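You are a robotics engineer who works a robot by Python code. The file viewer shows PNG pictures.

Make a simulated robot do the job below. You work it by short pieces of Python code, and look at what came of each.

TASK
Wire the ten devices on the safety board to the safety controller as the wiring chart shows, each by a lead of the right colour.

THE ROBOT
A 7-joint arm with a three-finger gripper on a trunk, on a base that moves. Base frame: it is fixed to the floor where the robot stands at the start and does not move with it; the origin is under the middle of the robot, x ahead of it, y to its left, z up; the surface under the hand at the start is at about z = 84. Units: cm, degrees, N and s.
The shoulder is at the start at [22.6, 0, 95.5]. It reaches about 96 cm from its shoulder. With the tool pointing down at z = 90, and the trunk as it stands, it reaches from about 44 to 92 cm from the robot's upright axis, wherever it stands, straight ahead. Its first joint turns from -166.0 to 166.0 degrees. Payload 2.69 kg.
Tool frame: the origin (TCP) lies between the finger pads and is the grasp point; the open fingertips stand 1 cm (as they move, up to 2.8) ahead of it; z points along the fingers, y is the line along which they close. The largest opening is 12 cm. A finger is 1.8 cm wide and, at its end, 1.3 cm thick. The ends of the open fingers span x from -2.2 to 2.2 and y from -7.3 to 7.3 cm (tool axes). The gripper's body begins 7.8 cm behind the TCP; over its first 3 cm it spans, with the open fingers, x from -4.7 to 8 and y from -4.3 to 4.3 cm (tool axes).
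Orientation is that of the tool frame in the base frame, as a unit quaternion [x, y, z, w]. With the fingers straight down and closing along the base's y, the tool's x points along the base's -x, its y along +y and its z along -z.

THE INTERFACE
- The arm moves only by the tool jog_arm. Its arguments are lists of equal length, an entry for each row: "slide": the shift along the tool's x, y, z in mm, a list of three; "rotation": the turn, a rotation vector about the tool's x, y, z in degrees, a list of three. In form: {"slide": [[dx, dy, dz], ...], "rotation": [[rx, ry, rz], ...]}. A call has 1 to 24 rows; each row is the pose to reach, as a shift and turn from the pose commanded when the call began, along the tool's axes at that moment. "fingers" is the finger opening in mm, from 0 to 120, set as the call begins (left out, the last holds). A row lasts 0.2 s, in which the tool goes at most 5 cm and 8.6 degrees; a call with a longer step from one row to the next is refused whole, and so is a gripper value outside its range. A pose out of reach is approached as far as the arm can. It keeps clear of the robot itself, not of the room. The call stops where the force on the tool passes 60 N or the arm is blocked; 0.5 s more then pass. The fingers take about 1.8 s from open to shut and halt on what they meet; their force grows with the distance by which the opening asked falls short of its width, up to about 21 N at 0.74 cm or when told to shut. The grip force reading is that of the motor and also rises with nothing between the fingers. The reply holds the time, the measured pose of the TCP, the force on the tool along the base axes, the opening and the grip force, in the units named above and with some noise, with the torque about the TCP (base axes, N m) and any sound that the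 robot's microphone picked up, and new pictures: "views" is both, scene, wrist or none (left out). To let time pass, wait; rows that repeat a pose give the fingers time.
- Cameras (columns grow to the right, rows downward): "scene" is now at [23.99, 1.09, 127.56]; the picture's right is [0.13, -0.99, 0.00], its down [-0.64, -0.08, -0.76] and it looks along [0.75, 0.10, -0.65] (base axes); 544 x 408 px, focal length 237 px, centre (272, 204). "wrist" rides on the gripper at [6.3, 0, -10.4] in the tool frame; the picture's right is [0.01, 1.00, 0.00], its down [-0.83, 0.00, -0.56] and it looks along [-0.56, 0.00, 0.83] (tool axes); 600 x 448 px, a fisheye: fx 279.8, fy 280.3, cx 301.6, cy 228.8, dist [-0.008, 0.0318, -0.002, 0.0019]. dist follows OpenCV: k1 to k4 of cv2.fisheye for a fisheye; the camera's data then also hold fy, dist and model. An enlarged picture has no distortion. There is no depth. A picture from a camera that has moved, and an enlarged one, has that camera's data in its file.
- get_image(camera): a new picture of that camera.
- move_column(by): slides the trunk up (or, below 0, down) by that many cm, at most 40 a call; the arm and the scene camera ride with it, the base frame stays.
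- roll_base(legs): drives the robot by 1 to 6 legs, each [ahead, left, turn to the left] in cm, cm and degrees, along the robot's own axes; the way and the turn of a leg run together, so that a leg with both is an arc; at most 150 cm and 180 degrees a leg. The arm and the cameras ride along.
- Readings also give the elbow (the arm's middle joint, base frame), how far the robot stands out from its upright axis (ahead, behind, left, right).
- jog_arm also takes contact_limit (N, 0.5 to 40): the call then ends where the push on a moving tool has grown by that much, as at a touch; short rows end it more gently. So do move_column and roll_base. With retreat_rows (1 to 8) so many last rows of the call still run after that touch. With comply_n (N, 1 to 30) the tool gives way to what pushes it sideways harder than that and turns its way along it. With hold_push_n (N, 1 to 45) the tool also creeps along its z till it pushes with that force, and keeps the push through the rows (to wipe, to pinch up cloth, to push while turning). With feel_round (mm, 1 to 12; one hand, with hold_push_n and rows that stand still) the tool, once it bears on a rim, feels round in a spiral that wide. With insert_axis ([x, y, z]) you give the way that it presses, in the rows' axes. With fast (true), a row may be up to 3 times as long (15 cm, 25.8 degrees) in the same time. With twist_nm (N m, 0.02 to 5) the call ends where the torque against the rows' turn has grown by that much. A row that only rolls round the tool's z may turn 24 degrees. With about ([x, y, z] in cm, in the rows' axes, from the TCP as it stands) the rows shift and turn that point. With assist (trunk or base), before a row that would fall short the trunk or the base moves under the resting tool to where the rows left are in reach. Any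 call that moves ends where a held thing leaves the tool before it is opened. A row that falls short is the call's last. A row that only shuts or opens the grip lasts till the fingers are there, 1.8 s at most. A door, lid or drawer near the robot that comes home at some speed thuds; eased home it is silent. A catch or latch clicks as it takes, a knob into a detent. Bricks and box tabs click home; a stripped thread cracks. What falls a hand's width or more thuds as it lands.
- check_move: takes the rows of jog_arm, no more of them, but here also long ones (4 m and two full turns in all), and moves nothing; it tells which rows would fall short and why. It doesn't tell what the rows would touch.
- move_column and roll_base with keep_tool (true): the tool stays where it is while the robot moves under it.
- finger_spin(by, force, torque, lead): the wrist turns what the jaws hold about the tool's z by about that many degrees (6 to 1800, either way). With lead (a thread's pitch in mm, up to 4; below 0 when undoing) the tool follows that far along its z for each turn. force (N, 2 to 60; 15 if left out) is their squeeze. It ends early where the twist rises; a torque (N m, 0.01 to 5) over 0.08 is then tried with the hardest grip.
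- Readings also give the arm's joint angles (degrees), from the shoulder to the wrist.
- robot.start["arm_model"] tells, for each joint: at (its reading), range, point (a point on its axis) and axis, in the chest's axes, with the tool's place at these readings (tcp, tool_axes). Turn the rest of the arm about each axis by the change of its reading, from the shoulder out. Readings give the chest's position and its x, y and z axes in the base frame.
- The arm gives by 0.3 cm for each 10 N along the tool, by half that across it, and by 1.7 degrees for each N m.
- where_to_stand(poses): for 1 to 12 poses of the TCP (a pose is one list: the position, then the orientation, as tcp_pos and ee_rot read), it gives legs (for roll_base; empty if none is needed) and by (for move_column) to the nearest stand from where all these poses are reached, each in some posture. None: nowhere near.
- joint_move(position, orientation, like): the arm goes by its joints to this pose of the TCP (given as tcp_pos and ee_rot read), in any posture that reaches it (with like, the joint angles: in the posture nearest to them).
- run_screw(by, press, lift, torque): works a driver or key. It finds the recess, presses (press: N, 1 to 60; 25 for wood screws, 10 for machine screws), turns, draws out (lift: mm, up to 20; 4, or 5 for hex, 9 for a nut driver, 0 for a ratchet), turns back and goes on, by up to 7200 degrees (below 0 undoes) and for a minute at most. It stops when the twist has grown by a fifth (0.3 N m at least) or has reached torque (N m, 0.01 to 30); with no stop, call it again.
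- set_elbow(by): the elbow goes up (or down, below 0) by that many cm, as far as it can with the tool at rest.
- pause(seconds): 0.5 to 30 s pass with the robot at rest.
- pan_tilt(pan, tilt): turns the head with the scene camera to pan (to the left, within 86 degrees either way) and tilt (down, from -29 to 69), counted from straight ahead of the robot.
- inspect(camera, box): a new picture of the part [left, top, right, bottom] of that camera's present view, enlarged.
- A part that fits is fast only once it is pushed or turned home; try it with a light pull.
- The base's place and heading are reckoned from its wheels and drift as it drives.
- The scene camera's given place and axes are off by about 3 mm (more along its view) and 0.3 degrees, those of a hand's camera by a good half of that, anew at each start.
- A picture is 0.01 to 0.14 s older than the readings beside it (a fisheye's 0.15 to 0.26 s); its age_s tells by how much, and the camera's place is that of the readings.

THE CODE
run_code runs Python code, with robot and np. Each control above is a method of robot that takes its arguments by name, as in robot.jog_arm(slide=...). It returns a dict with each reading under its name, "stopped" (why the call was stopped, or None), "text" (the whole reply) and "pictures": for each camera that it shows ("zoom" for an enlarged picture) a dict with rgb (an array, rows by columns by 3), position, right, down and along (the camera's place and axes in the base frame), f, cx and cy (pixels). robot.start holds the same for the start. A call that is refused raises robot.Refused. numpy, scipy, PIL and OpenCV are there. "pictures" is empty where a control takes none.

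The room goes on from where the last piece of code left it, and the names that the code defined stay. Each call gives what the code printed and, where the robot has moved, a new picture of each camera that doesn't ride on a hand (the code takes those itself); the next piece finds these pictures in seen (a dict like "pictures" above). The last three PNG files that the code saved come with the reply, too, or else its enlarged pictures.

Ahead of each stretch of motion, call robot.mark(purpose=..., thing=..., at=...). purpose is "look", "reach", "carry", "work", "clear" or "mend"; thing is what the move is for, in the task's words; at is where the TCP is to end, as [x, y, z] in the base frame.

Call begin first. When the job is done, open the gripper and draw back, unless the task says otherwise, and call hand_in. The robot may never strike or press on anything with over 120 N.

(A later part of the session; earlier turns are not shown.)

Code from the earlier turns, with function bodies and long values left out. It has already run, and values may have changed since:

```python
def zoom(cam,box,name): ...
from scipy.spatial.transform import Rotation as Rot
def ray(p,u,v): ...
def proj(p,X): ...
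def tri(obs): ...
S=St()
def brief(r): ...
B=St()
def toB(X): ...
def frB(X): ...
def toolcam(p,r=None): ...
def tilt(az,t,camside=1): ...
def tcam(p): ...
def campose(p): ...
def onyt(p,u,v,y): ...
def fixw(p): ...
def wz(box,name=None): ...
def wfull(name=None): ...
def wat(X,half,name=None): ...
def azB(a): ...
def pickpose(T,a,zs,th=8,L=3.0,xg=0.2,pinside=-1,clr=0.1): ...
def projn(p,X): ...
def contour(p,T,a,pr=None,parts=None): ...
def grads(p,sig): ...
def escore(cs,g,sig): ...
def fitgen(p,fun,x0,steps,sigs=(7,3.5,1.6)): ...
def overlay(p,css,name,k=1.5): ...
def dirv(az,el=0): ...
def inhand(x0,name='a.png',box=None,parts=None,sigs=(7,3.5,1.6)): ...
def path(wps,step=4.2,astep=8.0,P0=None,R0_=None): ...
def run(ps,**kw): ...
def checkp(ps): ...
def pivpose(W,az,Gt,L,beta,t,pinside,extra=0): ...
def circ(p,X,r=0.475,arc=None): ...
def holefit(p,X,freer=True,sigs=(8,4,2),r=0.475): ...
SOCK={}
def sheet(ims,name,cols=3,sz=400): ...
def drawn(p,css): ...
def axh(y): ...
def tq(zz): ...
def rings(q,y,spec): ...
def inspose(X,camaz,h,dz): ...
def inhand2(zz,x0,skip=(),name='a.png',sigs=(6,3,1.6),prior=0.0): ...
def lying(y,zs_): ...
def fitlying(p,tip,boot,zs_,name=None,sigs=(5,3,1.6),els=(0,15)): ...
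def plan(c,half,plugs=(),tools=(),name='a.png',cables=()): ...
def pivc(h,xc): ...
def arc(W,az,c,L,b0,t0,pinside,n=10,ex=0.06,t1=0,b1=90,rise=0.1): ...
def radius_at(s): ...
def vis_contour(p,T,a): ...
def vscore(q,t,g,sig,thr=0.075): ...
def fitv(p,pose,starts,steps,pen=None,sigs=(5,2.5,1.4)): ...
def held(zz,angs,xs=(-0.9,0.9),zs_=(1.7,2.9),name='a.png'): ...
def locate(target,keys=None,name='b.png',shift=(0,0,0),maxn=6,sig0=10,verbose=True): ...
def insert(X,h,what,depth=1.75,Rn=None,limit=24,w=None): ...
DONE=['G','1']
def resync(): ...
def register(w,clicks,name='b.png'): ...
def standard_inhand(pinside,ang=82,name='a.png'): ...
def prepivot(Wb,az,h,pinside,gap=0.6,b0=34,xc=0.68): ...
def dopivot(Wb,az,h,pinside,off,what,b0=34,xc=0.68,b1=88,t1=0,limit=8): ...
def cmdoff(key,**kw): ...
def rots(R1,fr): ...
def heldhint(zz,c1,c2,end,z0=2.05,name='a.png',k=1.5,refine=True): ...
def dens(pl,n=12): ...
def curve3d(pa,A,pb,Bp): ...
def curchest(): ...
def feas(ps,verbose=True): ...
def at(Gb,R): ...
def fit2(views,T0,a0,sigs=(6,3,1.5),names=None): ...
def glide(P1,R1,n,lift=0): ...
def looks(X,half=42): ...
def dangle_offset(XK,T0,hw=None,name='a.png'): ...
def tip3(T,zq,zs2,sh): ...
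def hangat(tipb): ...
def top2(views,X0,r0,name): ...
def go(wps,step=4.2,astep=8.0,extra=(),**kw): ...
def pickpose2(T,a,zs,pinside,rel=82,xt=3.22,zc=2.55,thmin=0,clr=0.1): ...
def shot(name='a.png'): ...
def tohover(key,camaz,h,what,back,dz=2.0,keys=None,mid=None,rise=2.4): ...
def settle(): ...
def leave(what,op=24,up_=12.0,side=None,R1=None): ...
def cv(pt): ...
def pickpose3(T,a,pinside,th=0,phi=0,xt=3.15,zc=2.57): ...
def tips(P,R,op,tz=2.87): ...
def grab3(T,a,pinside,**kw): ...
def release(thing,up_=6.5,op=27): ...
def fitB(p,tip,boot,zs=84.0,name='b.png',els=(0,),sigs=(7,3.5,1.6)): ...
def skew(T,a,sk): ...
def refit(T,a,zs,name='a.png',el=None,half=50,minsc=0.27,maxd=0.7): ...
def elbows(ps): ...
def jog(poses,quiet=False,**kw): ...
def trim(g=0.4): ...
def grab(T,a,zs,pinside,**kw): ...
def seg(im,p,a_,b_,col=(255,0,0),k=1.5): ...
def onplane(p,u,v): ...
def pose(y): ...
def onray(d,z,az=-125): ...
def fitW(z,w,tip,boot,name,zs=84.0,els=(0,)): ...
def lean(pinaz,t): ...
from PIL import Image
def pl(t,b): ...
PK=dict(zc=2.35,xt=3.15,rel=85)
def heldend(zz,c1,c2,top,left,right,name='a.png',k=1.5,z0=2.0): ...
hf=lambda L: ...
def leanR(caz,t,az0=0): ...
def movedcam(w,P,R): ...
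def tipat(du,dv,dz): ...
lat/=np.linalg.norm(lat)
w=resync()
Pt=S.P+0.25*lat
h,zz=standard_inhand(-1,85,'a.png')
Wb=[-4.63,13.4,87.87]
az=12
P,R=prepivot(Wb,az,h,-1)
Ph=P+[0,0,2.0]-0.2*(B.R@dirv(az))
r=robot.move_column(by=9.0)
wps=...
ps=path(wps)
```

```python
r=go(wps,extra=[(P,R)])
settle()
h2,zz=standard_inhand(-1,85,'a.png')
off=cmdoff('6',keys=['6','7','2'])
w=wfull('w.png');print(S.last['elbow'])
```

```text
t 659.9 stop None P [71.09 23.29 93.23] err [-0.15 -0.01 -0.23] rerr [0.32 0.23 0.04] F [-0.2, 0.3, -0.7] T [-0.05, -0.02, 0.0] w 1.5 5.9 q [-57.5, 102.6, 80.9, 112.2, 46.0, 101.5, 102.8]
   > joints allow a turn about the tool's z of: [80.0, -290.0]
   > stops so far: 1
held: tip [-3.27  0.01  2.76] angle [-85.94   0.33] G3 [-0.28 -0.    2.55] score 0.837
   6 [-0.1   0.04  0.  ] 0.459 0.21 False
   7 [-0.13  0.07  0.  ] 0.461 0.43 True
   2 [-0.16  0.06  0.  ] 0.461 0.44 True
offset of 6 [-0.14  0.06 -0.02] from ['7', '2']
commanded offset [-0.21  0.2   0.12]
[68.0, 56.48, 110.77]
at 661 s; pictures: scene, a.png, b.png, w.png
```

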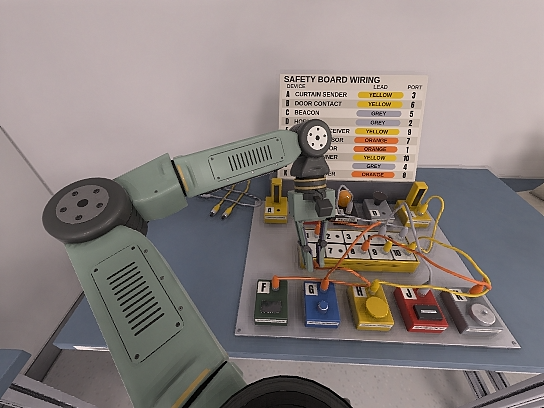

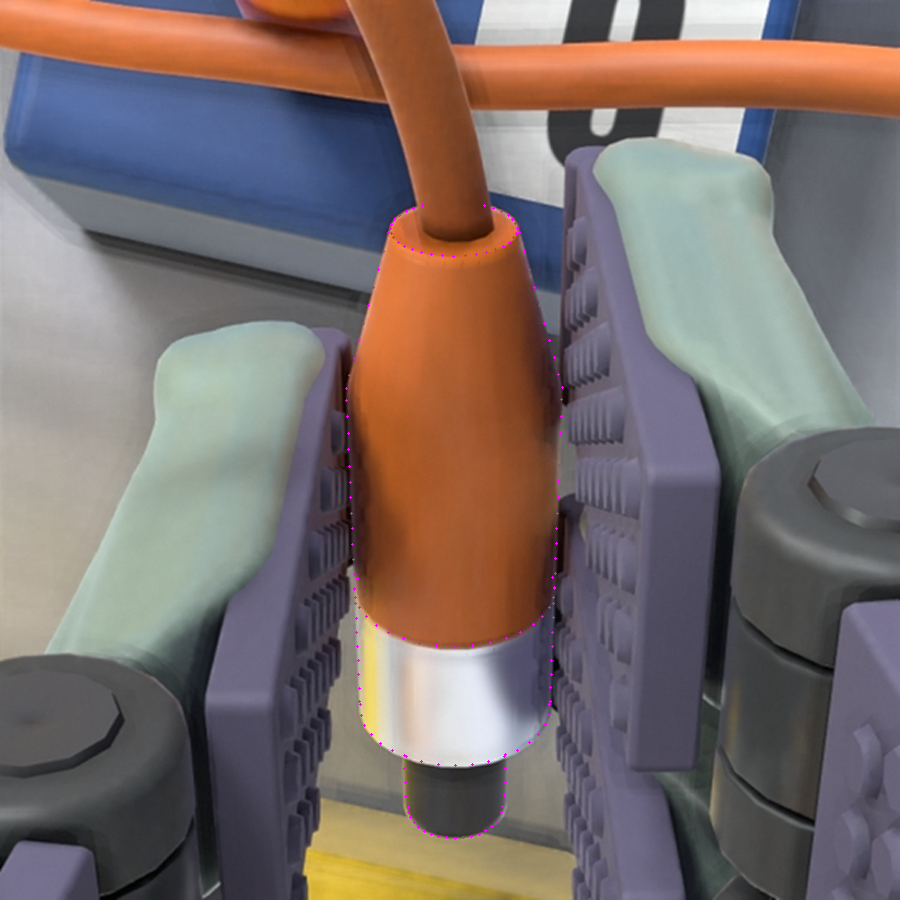

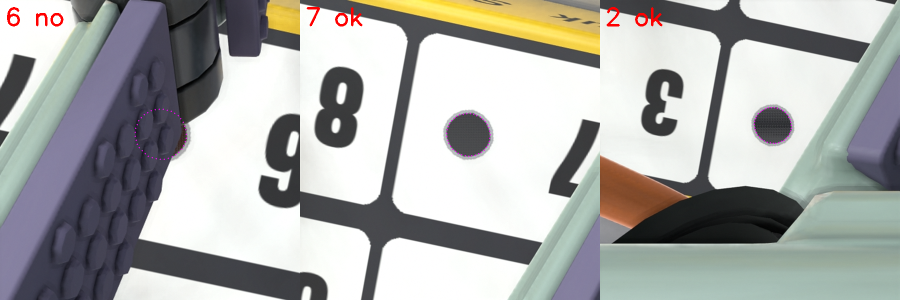

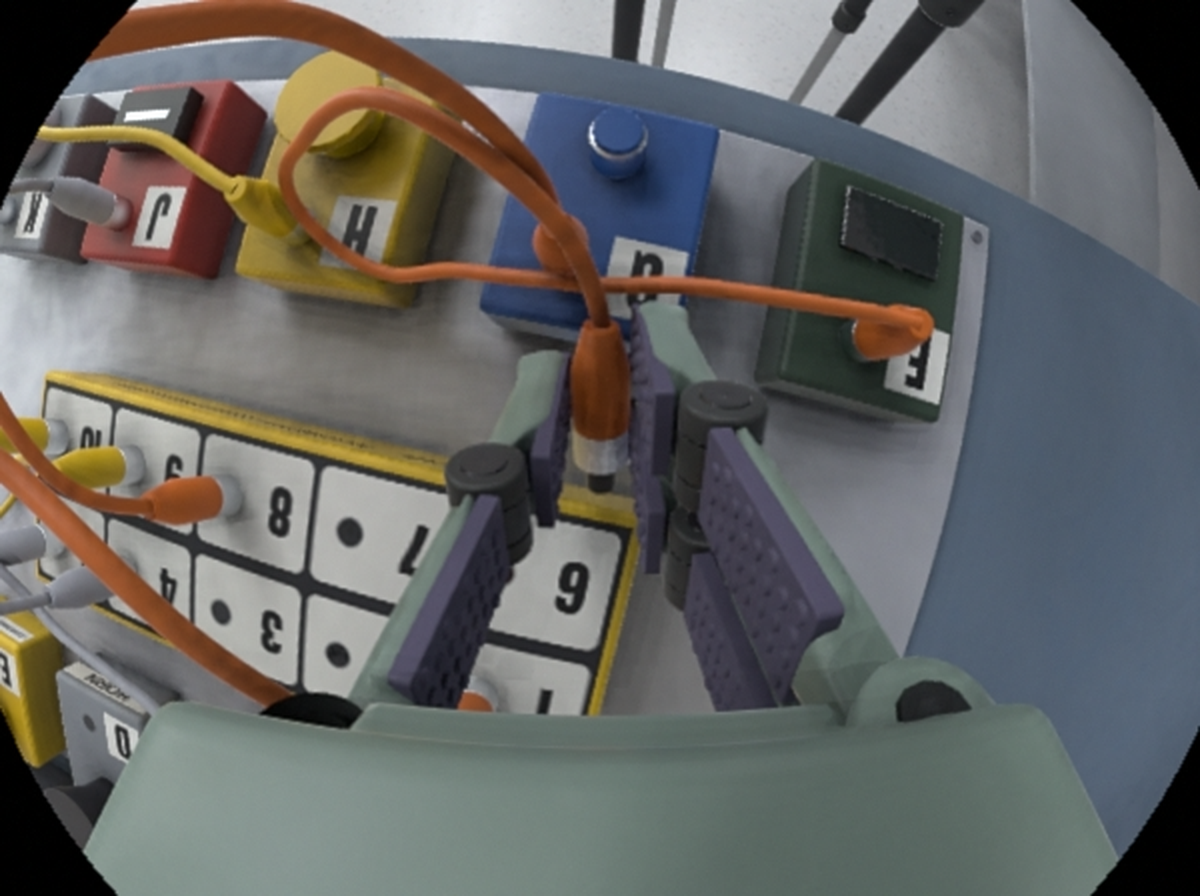

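```python
off[2]=0.05
r=dopivot(Wb,az,h,-1,off,'orange lead, second plug',b1=84)
settle();zz=shot('a.png');w=wfull('w.png');sz=zoom('scene',[260,190,420,310],'b.png')
```

```text
t 663.9 stop None P [72.13 23.45 92.78] err [-0.15 -0.12 -0.21] rerr [ 0.23 -0.23  0.18] F [-2.7, 0.9, -0.4] T [0.03, 0.06, 0.01] w 1.5 5.5 q [-64.4, 109.4, 73.6, 129.2, 65.0, 90.0, 95.1]
   > joints allow a turn about the tool's z of: [80.0, -70.0]
   > stops so far: 1
at 664 s; pictures: scene, a.png, w.png, b.png
```

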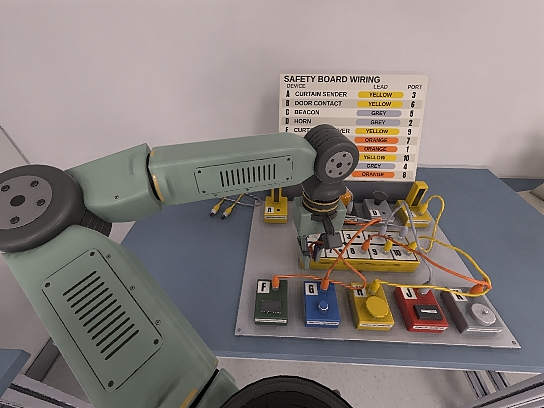

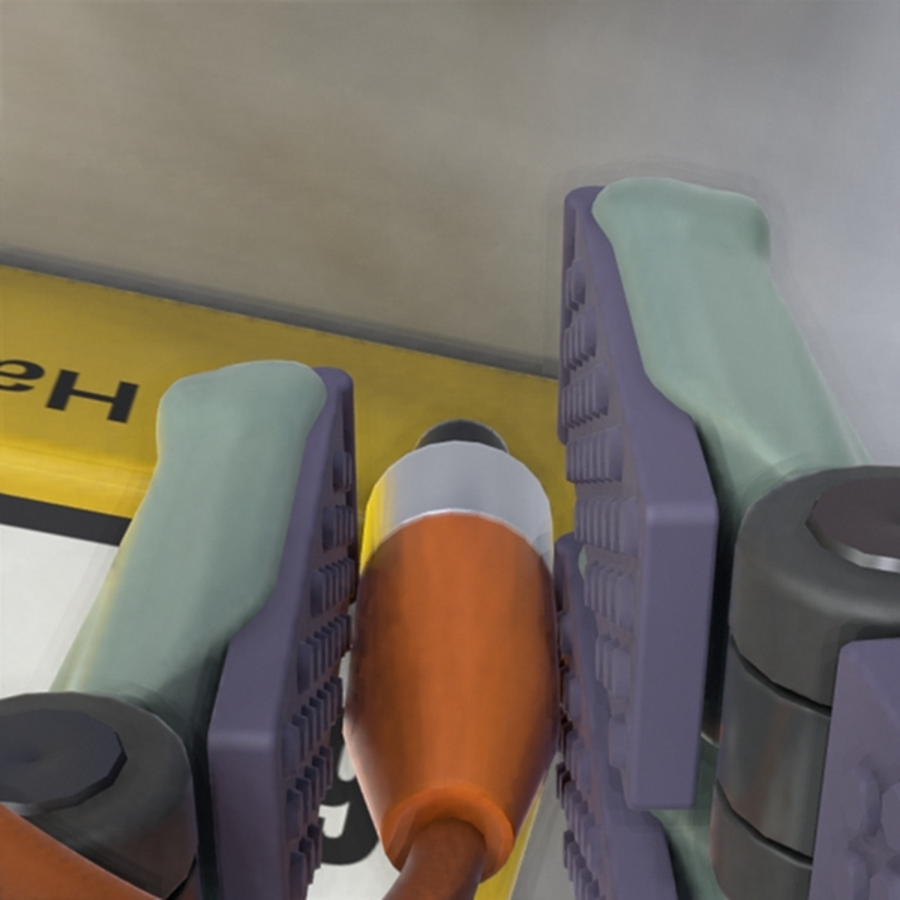

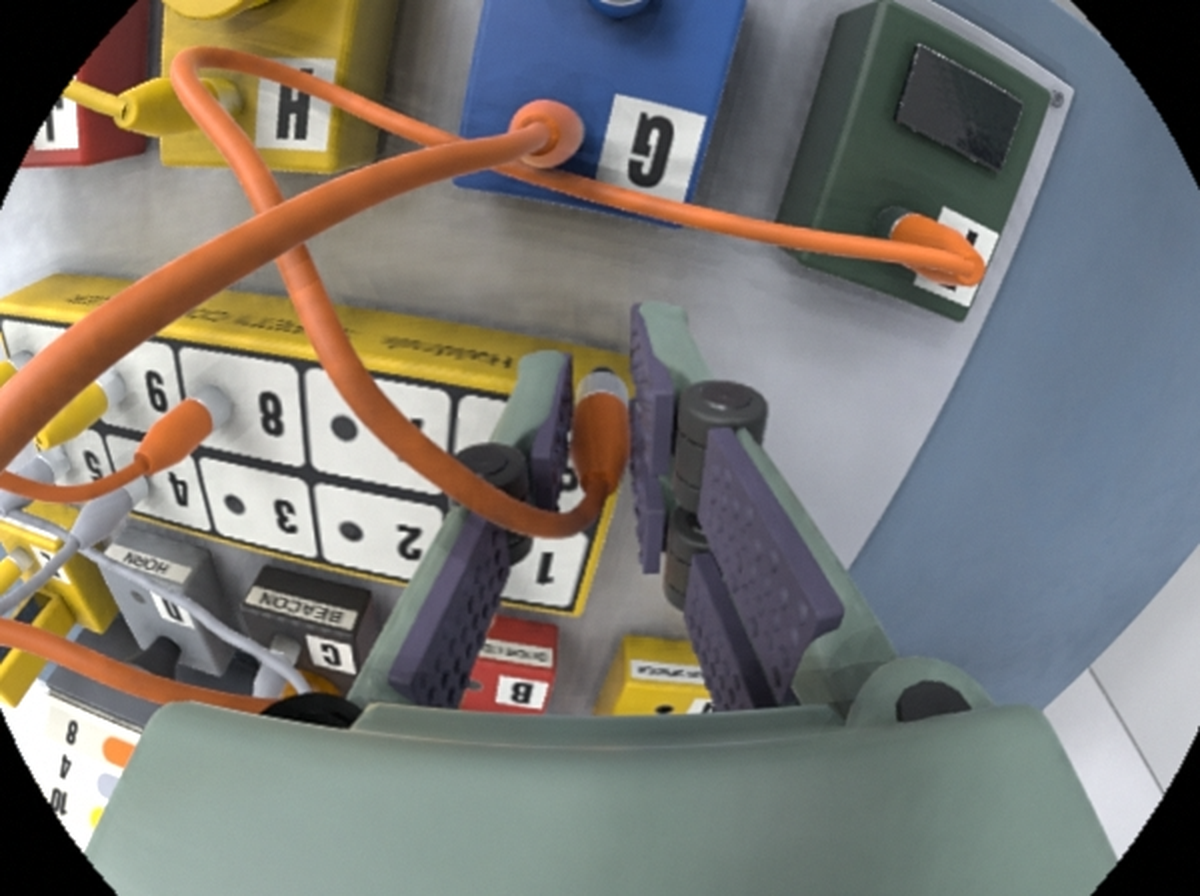

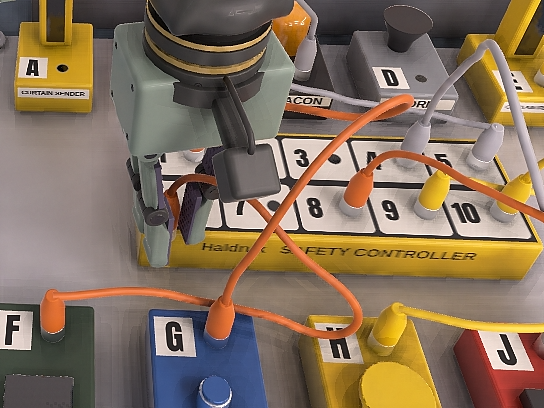

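```python
h=heldhint(zz,442,512,786,z0=1.9,name='c.png')
caz=168;back=-(B.R@dirv(az))
X=frB(SOCK['7']+[-0.13,0.07,0]);P1,R1=inspose(X,caz,h,1.8)
jog([(S.P+0.15*back,S.R)],fingers=0,quiet=True)
wps=[(S.P+0.2*back+[0,0,2.3],S.R),(frB([-4.4,9,95.7]),rots(R1,[0.6])[0]),(P1,R1)]
robot.mark(purpose='carry',thing='orange lead: second plug to port 7',at=P1.tolist())
r=go(wps,extra=[inspose(X,caz,h,-2)],step=3,contact_limit=5)
settle();zz=shot('a.png');X=locate('7',keys=['7','6','3','2'],name=None);w=wfull('w.png');sz=zoom('scene',[260,170,440,305],'b.png')
```

```text
hint fit [-0.92  0.02  1.9   2.21  0.  ] [ 0.06 -0.07  0.02  0.02]
held: tip [-0.72  0.02  4.78] angle [3.33 0.17] G3 [-0.89  0.01  1.79]
t 669.8 stop None P [73.7  15.42 95.34] err [-0.08  0.01  0.09] rerr [ 0.06 -0.34 -0.04] F [-0.6, 0.2, -0.3] T [-0.01, 0.03, 0.0] w 1.5 19.1 q [-50.2, 109.8, 73.6, 121.7, 67.9, 91.4, 112.0]
   > joints allow a turn about the tool's z of: [60.0, -290.0]
   > stops so far: 1
   7 [-0.27  0.12  0.  ] 0.463 0.41 True
   6 [-0.25  0.09  0.  ] 0.462 0.39 True
   3 [-0.04  0.13  0.  ] 0.492 0.18 False
   2 [0.28 0.26 0.  ] 0.403 0.17 False
offset of 7 [-0.25  0.11 -0.03] from ['7', '6']
at 670 s; pictures: scene, a.png, w.png, b.png
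```

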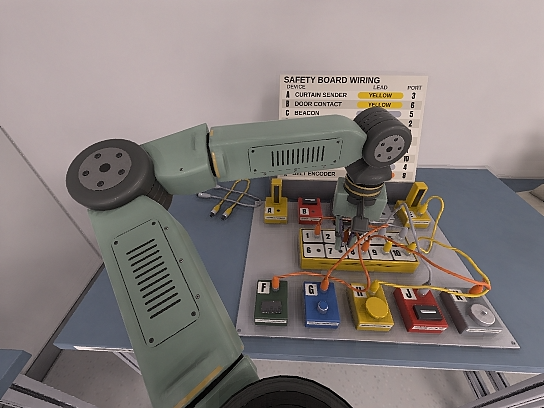

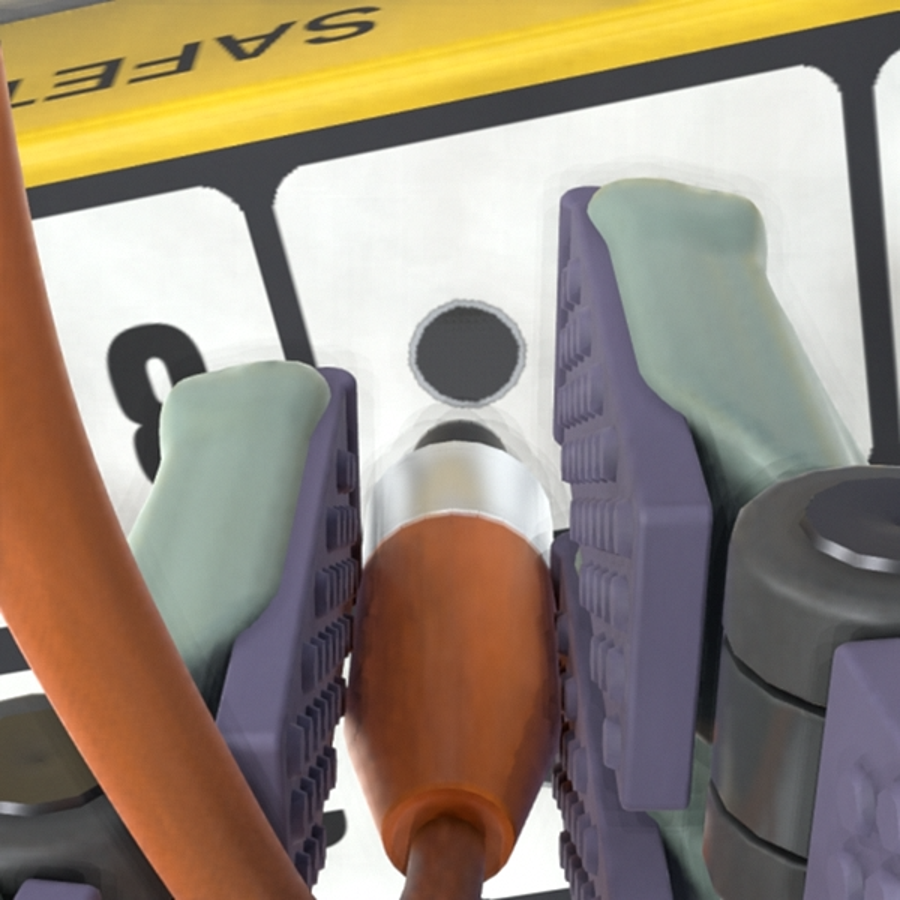

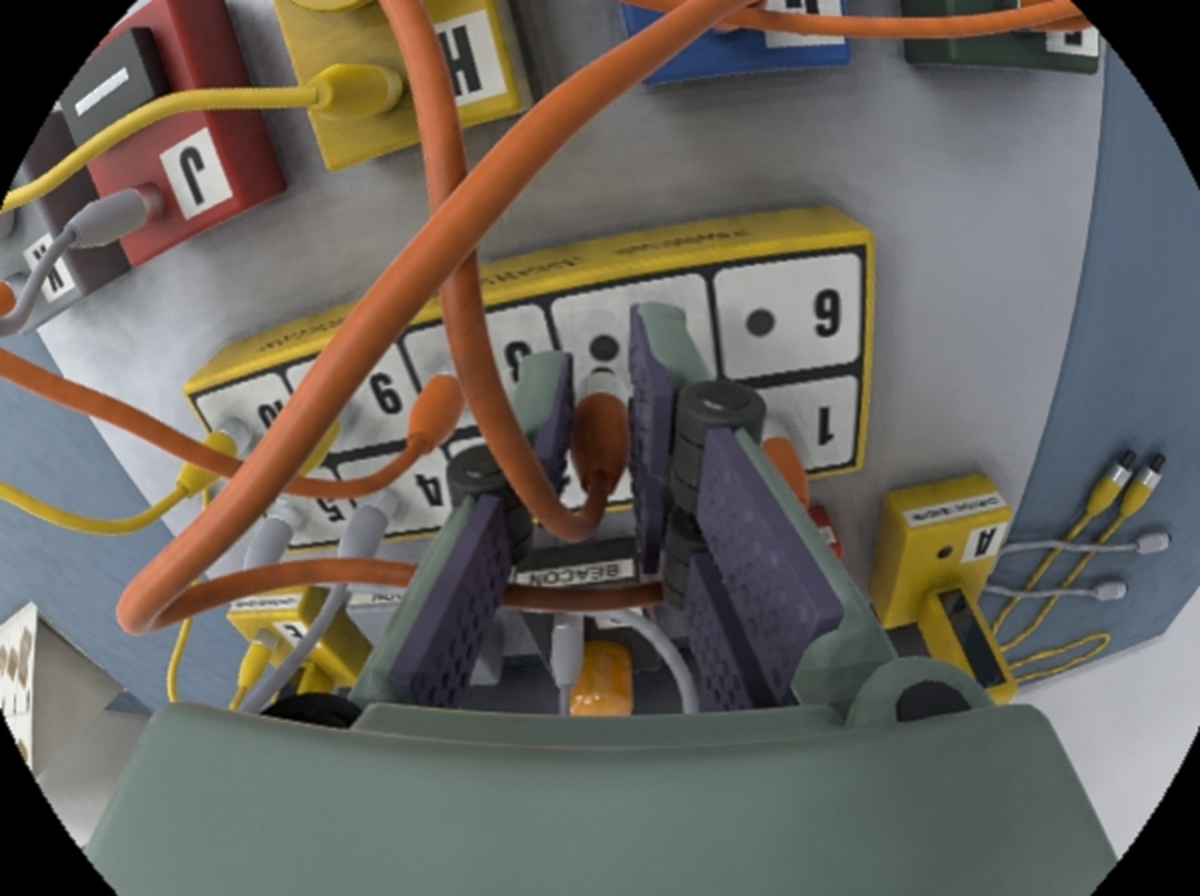

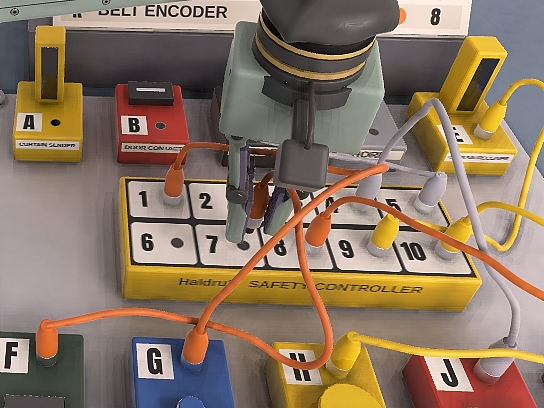

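```python
hB=heldhint(zz,442,511,785,z0=1.82,name='c.png');h=0.5*(h+hB)
r,snap=insert(X,h,'orange lead: plug into port 7',Rn=inspose(X,caz,h,0)[1],depth=2.0,limit=26)
settle();zz=shot('a.png');w=wfull('w.png')
```

```text
hint fit [-0.87  0.02  1.82  1.81  0.  ] [-0.09  0.12 -0.03 -0.03]
held: tip [-0.79  0.08  4.87] angle [2.46 1.16] G3 [-0.92  0.02  1.88]
hole minus tip [-0.05  0.07 -1.8 ]
t 672.6 stop None P [73.66 15.55 92.38] err [-0.13  0.04  0.92] rerr [ 0.32 -1.03  0.22] F [-0.4, 0.5, 24.5] T [-0.06, -0.26, 0.01] w 1.5 18.2 q [-50.1, 107.8, 77.1, 123.9, 71.6, 89.0, 110.8]
   > joints allow a turn about the tool's z of: [60.0, -290.0]
   > heard: snap
   > stops so far: 1
depth 1.08 SNAP
at 673 s; pictures: scene, c.png, a.png, w.png
```

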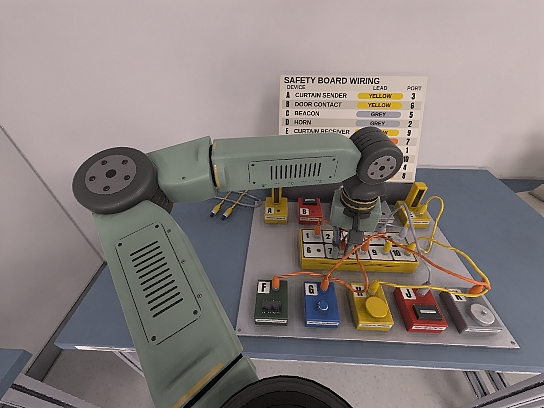

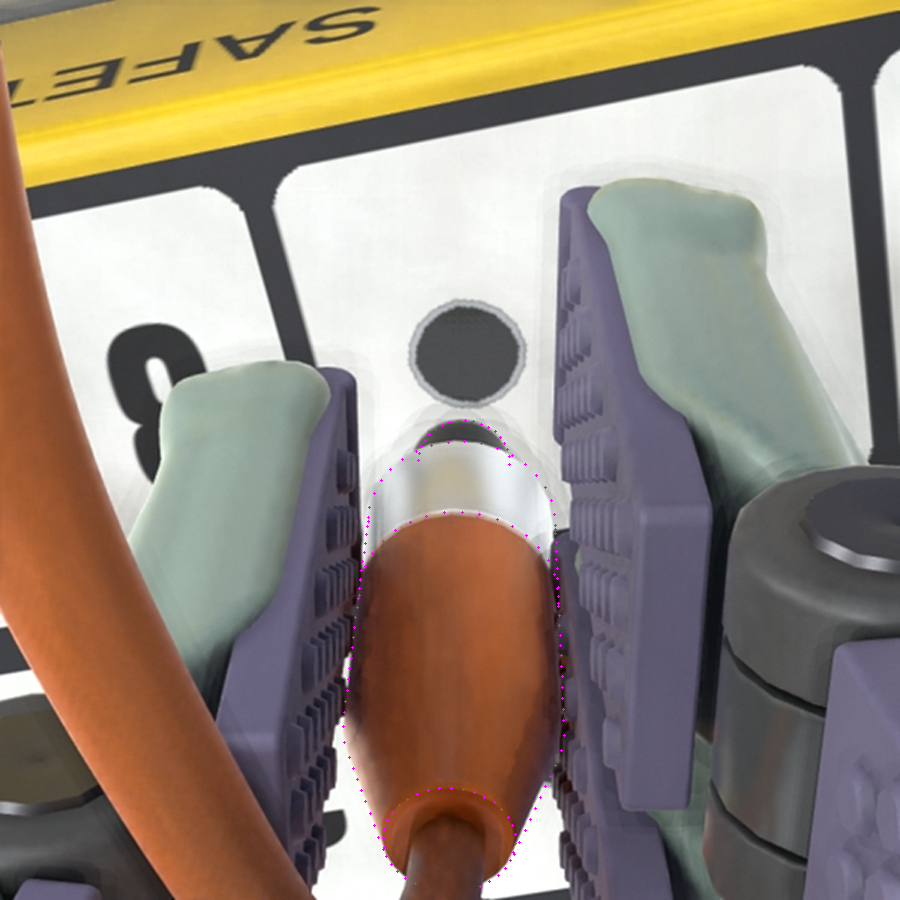

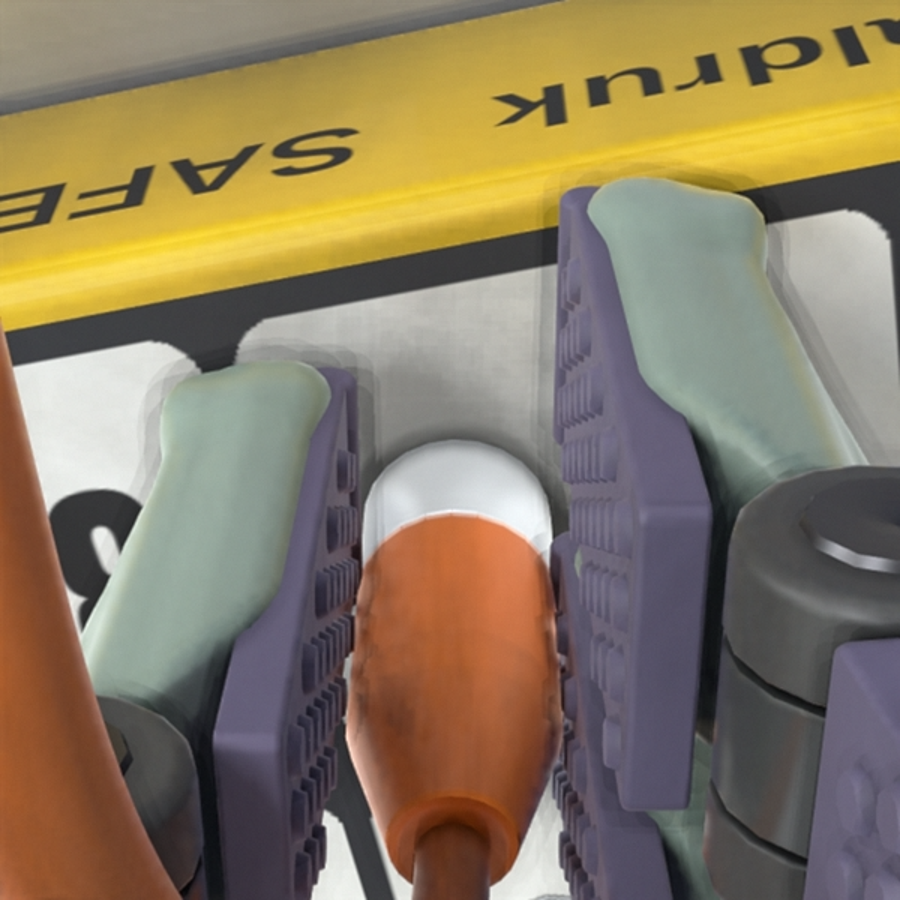

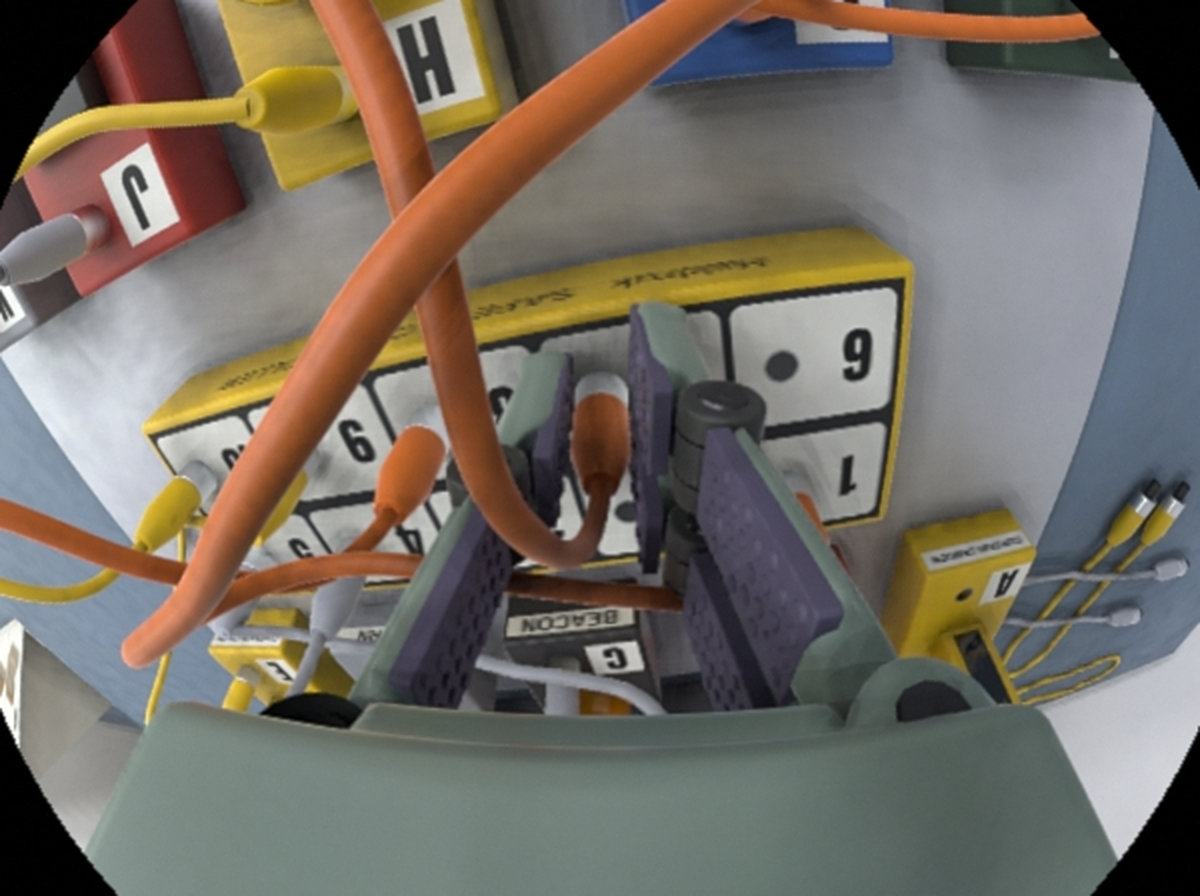

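```python
DONE.append('7')
release('orange lead at port 7',12,22)
P0=S.P.copy()
r=jog(path([(P0+[0,0,5.5],S.R),(frB([-3.6,8.5,104.5]),tilt(172,0,1))],step=3.0),contact_limit=4)
settle();w=wfull('w.png');sz=zoom('scene',[260,170,440,305],'b.png')
```

```text
t 679.5 stop None P [ 73.71  18.32 104.2 ] err [-0.16 -0.05 -0.3 ] rerr [-0.02 -0.11  0.05] F [0.4, -0.5, -0.3] T [0.01, 0.05, 0.01] w 2.2 0.0 q [-53.2, 114.9, 64.4, 112.9, 56.7, 101.4, 114.1]
   > joints allow a turn about the tool's z of: [60.0, -290.0]
   > stops so far: 1
at 680 s; pictures: scene, w.png, b.png
```

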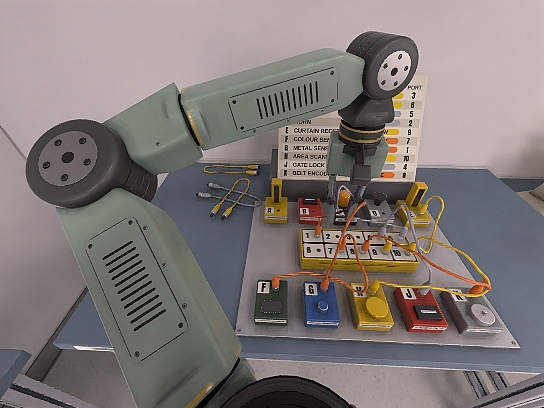

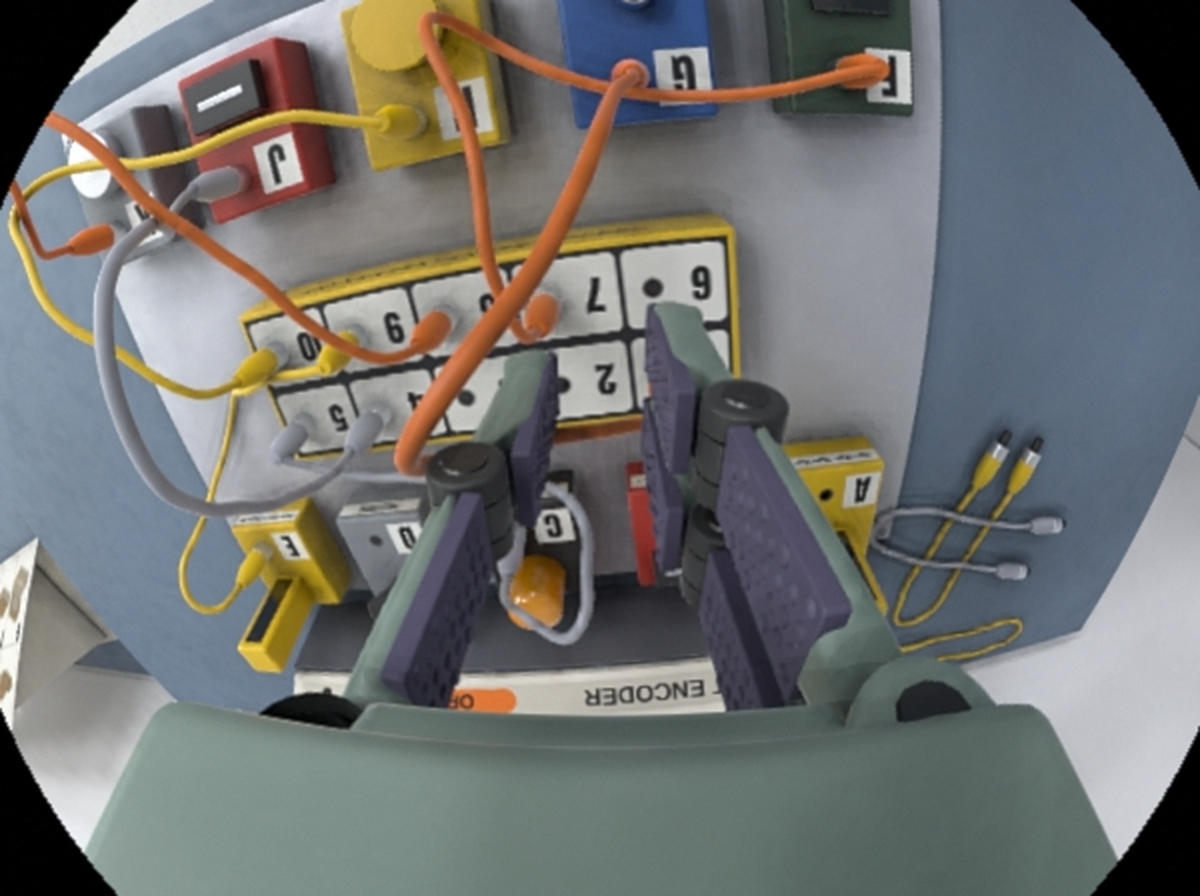

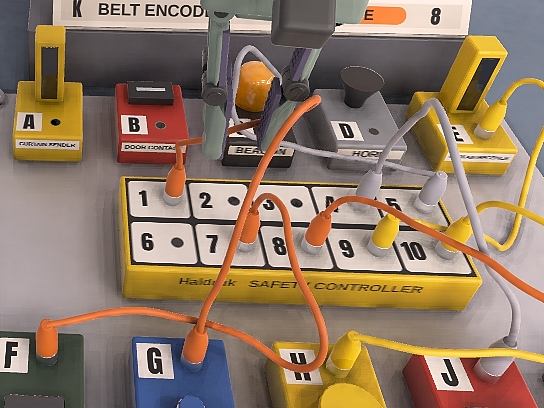

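```python
Ra=tilt(-32.1,4.3,1)
wa=movedcam(w,np.array([62.48,42.02,90.05]),Ra);wb=movedcam(w,np.array([63.80,43.52,87.39]),tilt(-32.3,5,1))
Xj,e_=tri([(wa,1046/2,675/2),(wb,1112/2,731/2)]);print('joint centre (trunk 9 low)',toB(Xj),e_)
o,d=ray(wa,1046/2,675/2);dist=np.linalg.norm(Xj-o)
for q in [(1075,560),(960,600),(930,660),(1190,690)]:
    o2,d2=ray(wa,q[0]/2,q[1]/2);print(q,round(np.degrees(np.arccos(d@d2)),1),'r',round(dist*np.tan(np.arccos(d@d2)),1),toB(o+d2*dist))
print('axis',toB([18,41.18,0]),'chest',toB(curchest()[0]))
print([k for k in robot.start.keys()]);print(robot.start['text'][:1500])
```

```text
joint centre (trunk 9 low) [-33.44  20.75  93.23] [0.1, 0.1]
(1075, 560) 10.6 r 4.1 [-31.52  18.19  90.55]
(960, 600) 11.1 r 4.4 [-32.24  22.53  89.52]
(930, 660) 11.4 r 4.5 [-33.13  24.37  90.86]
(1190, 690) 13.0 r 5.1 [-32.75  16.68  96.21]
axis [-62.66  20.91   0.  ] chest [-49.94  20.3  102.23]
['stopped', 'text', 'time', 'tcp_pos', 'ee_rot', 'wrist_force', 'ft_torque', 'grip_width', 'finger_force', 'joint angles', 'elbow', 'trunk travel left (down, up)', 'robot x, y, heading', 'stands out', 'chest position', 'chest axes', 'head pan, tilt', 'pictures', 'arm_model']
time: 0.0
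tcp_pos: [61.18, -18.77, 99.99]
ee_rot: [0.0, 1.0, 0.0, 0.0]
wrist_force: [0.3, 0.5, 0.0]
ft_torque: [0.01, -0.01, 0.0]
grip_width: 12.0
finger_force: 0.0
joint angles: [-27.9, 108.0, 61.6, 100.7, 65.2, 112.9, 97.5]
elbow: [53.8, 12.9, 107.95]
trunk travel left (down, up): [-53.2, 8.1]
robot x, y, heading: [0.02, 0.26, -0.4]
stands out: [66.0, 30.6, 30.6, 30.6]
chest position: [12.62, 0.15, 95.51]
chest axes: [[1.0, 0.0, 0.0], [0.0, 1.0, 0.0], [0.0, 0.0, 1.0]]
head pan, tilt: [7.4, 40.6]
at 680 s; pictures: none, as the robot has not moved
```

```python
sc_=robot.get_image(camera='scene')['pictures']['scene']
wc=movedcam(w,frB([7,46,116]),lean(352,42))
Xb,e_=tri([(wc,885/2,255/2),(sc_,277.5,179)]);print('bottom left',toB(Xb),e_)
Xr,e_=tri([(w,295/2,672/2),(sc_,415,181.5)]);print('bottom right',toB(Xr),e_)
vL=toB(Xb)[1]
def onv(p,u,v,vv):
    o,d=ray(p,u,v);ob=toB(o);db=B.R.T@d;return ob+db*(vv-ob[1])/db[1]
print('top left',onv(sc_,280,75,vL),'top right',onv(sc_,428,75.5,toB(Xr)[1]),'edge',onv(wc,940/2,5/2,vL))
```

```text
bottom left [23.2  20.95 91.88] [0.07, 0.07]
bottom right [ 23.83 -21.91  91.29] [0.26, 0.26]
top left [ 33.97  20.95 118.88] top right [ 39.67 -21.91 117.89] edge [ 33.26  20.95 108.91]
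at 680 s; pictures: none, as the robot has not moved
```

```python
trim()
robot.mark(purpose='reach',thing='grey lead for D-2: first plug',at=frB([22.9,45,87]).tolist())
r=go([(frB([-3,16,105]),tilt(190,0,1)),(frB([3,30,102]),tilt(235,0,1))])
r=robot.roll_base(legs=[[10.5,5.5,0]]);S.last=r;print(r['text'])
w=resync();w=wfull('w.png');print(toB(S.P),toB(curchest()[0]))
```

```text
t 682.1 stop None P [ 84.26  38.19 102.03] err [ 0.04 -0.14  0.03] rerr [ 0.06  0.15 -0.09] F [-0.4, -1.1, -0.9] T [0.01, -0.03, 0.03] w 2.2 0.1 q [-76.9, 114.3, 72.9, 103.5, 62.0, 99.5, 87.3]
   > joints allow a turn about the tool's z of: [90.0, 0.0]
   > stops so far: 1
time: 683.6
tcp_pos: [95.81, 40.67, 102.09]
ee_rot: [-0.376, 0.927, 0.0, 0.0]
wrist_force: [-0.5, -0.1, -0.1]
ft_torque: [-0.02, 0.01, 0.0]
grip_width: 2.2
finger_force: 0.1
joint angles: [-77.0, 114.3, 72.8, 103.6, 62.0, 99.4, 87.4]
elbow: [69.61, 64.98, 117.74]
trunk travel left (down, up): [-59.9, 1.4]
robot x, y, heading: [29.59, 44.24, -15.5]
stands out: [69.6, 30.6, 38.4, 30.6]
chest position: [41.9, 40.77, 102.23]
chest axes: [[0.9633, -0.2683, -0.0005], [0.2683, 0.9633, -0.0003], [0.0006, 0.0002, 1.0]]
head pan, tilt: [7.4, 40.6]
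stops so far: 1
[ 14.08  34.38 102.11] [-39.07  24.8  102.24]
at 684 s; pictures: scene, w.png
```

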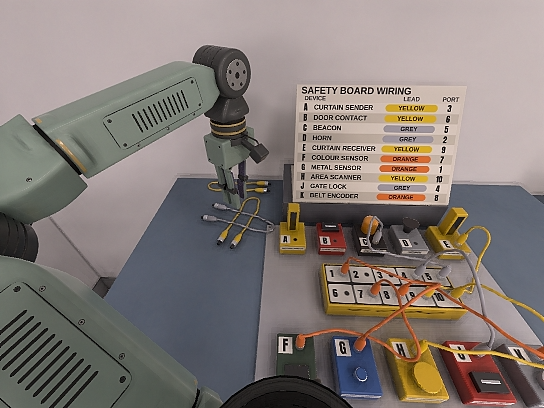

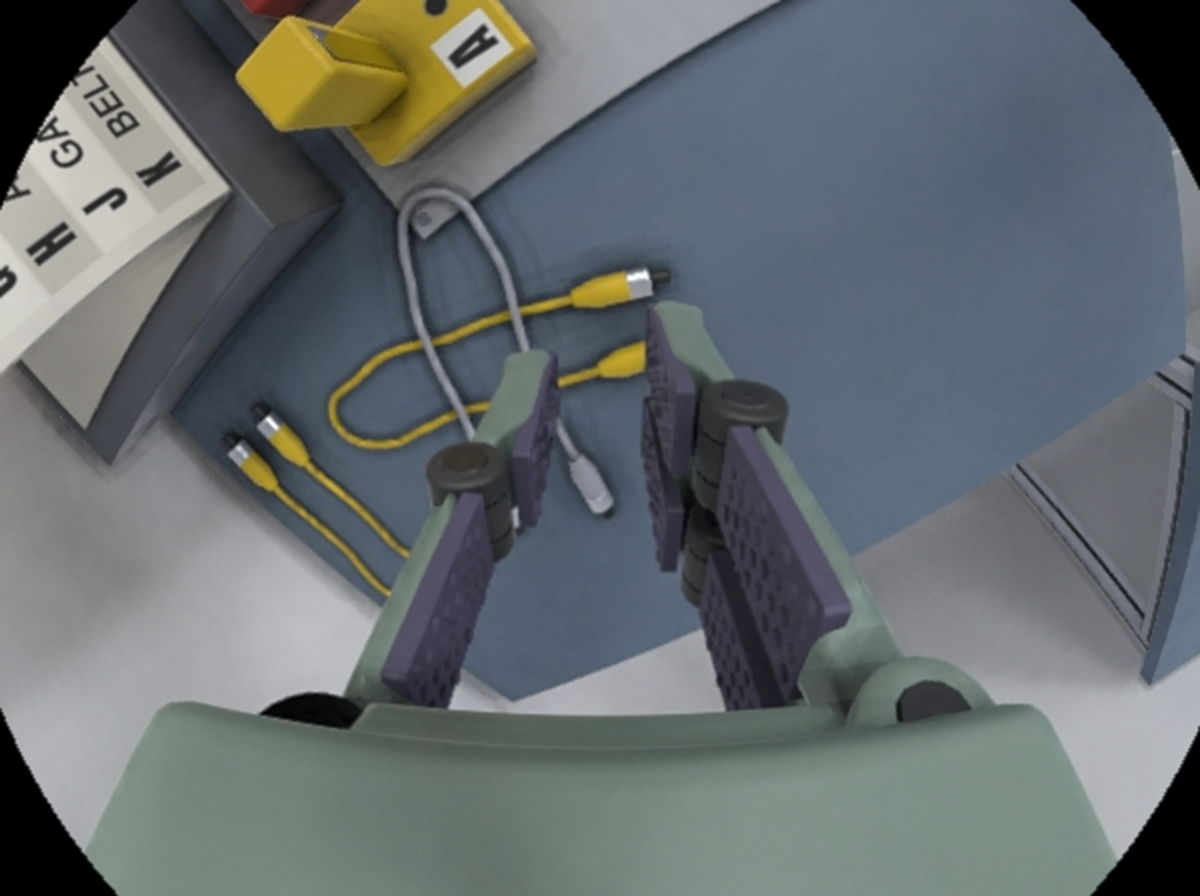

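```python
def scene_holes(keys):
    s0=robot.get_image(camera='scene')['pictures']['scene'];out={};ims=[]
    for k in keys:
        X0=frB(SOCK[k]);c=proj(s0,X0);zq=zoom('scene',[c[0]-24,c[1]-18,c[0]+24,c[1]+18],'c.png')
        X,rr,sc=holefit(zq,X0,sigs=(14,6,3,2),r=0.46);print(k,toB(X)-SOCK[k],round(rr,3),round(sc,2));out[k]=X
        ims.append(drawn(zq,[circ(zq,X,rr)]))
    sheet(ims,'b.png',cols=3,sz=300);return out
o_=scene_holes(['A','B','D','6','2','3'])
zq=wz([180,0,260,80]);X,rr,sc=holefit(zq,frB(SOCK['A']),sigs=(14,6,3,2),r=0.46);print('wrist A',toB(X)-SOCK['A'],rr,sc)
Image.fromarray(drawn(zq,[circ(zq,X,rr)])).save('a.png')
```

```text
A [0.21 0.02 0.  ] 0.456 0.5
B [ 0.18 -0.05  0.  ] 0.449 0.39
D [ 0.1  -0.19  0.  ] 0.458 0.41
6 [-0.  0.  0.] 0.475 0.43
2 [-0.01 -0.04  0.  ] 0.476 0.47
3 [-0.27 -0.01  0.  ] 0.284 0.31
wrist A [0.23 0.06 0.  ] 0.4620605615593125 0.45915033907081176
at 684 s; pictures: c.png, b.png, a.png
```

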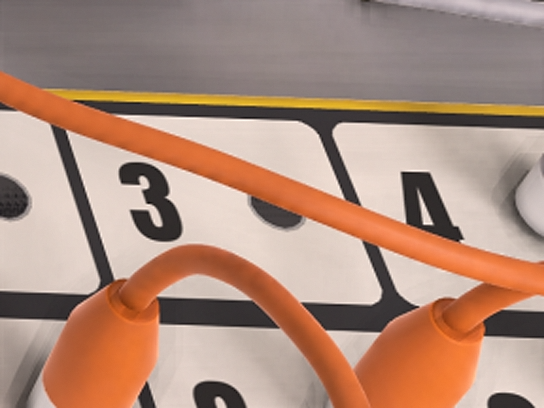

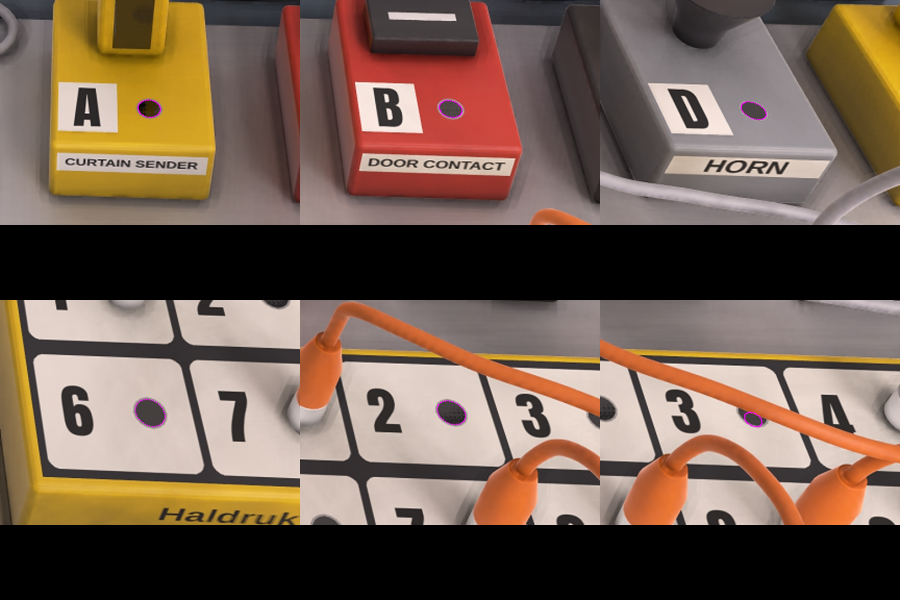

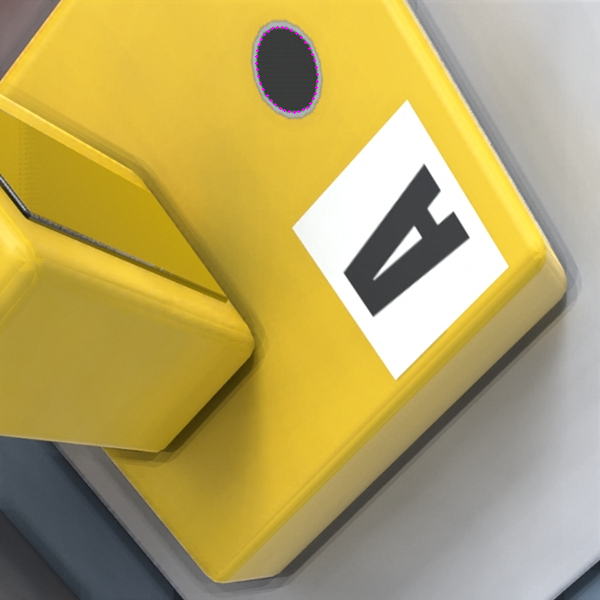

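```python
zq=wz([260,205,335,280])
Tg,ag=fitW(zq,w,(609,515),(578,458),'b.png')[:2]
P,R=pickpose2(Tg,ag,84.0,-1,**PK)
robot.mark(purpose='reach',thing='grey lead for D-2: first plug',at=P.tolist())
wps=[(P+[0,0,2.8],R)];print(elbows(path(wps)))
r=go(wps,extra=[(P,R)])
settle();w=wfull('w.png')
Tg,ag=refit(Tg,ag,84.0,el=0,maxd=1.0)
```

```text
tip [23.28 48.21 84.69] boot [22.28 43.22 84.97] az 78.7 el 3.2 score 0.352
pick: tilt 1.8 finger clearance 0.29 tip in tool [-3.15 -0.    2.57]
[-12.26  54.3  112.22]
t 685.9 stop None P [106.18  49.56  89.78] err [-0.07 -0.04 -0.17] rerr [-0.27  0.06  0.09] F [-0.9, -0.6, -0.1] T [-0.03, 0.0, 0.04] w 2.2 0.0 q [-72.2, 105.8, 90.0, 88.4, 75.8, 90.7, 79.8]
   > joints allow a turn about the tool's z of: [90.0, -200.0]
   > stops so far: 1
refit tip [23.31 48.24 84.75] az 78.7 el 0 score 0.318 moved [0.03 0.03 0.06]
at 686 s; pictures: scene, b.png, w.png, a.png
```

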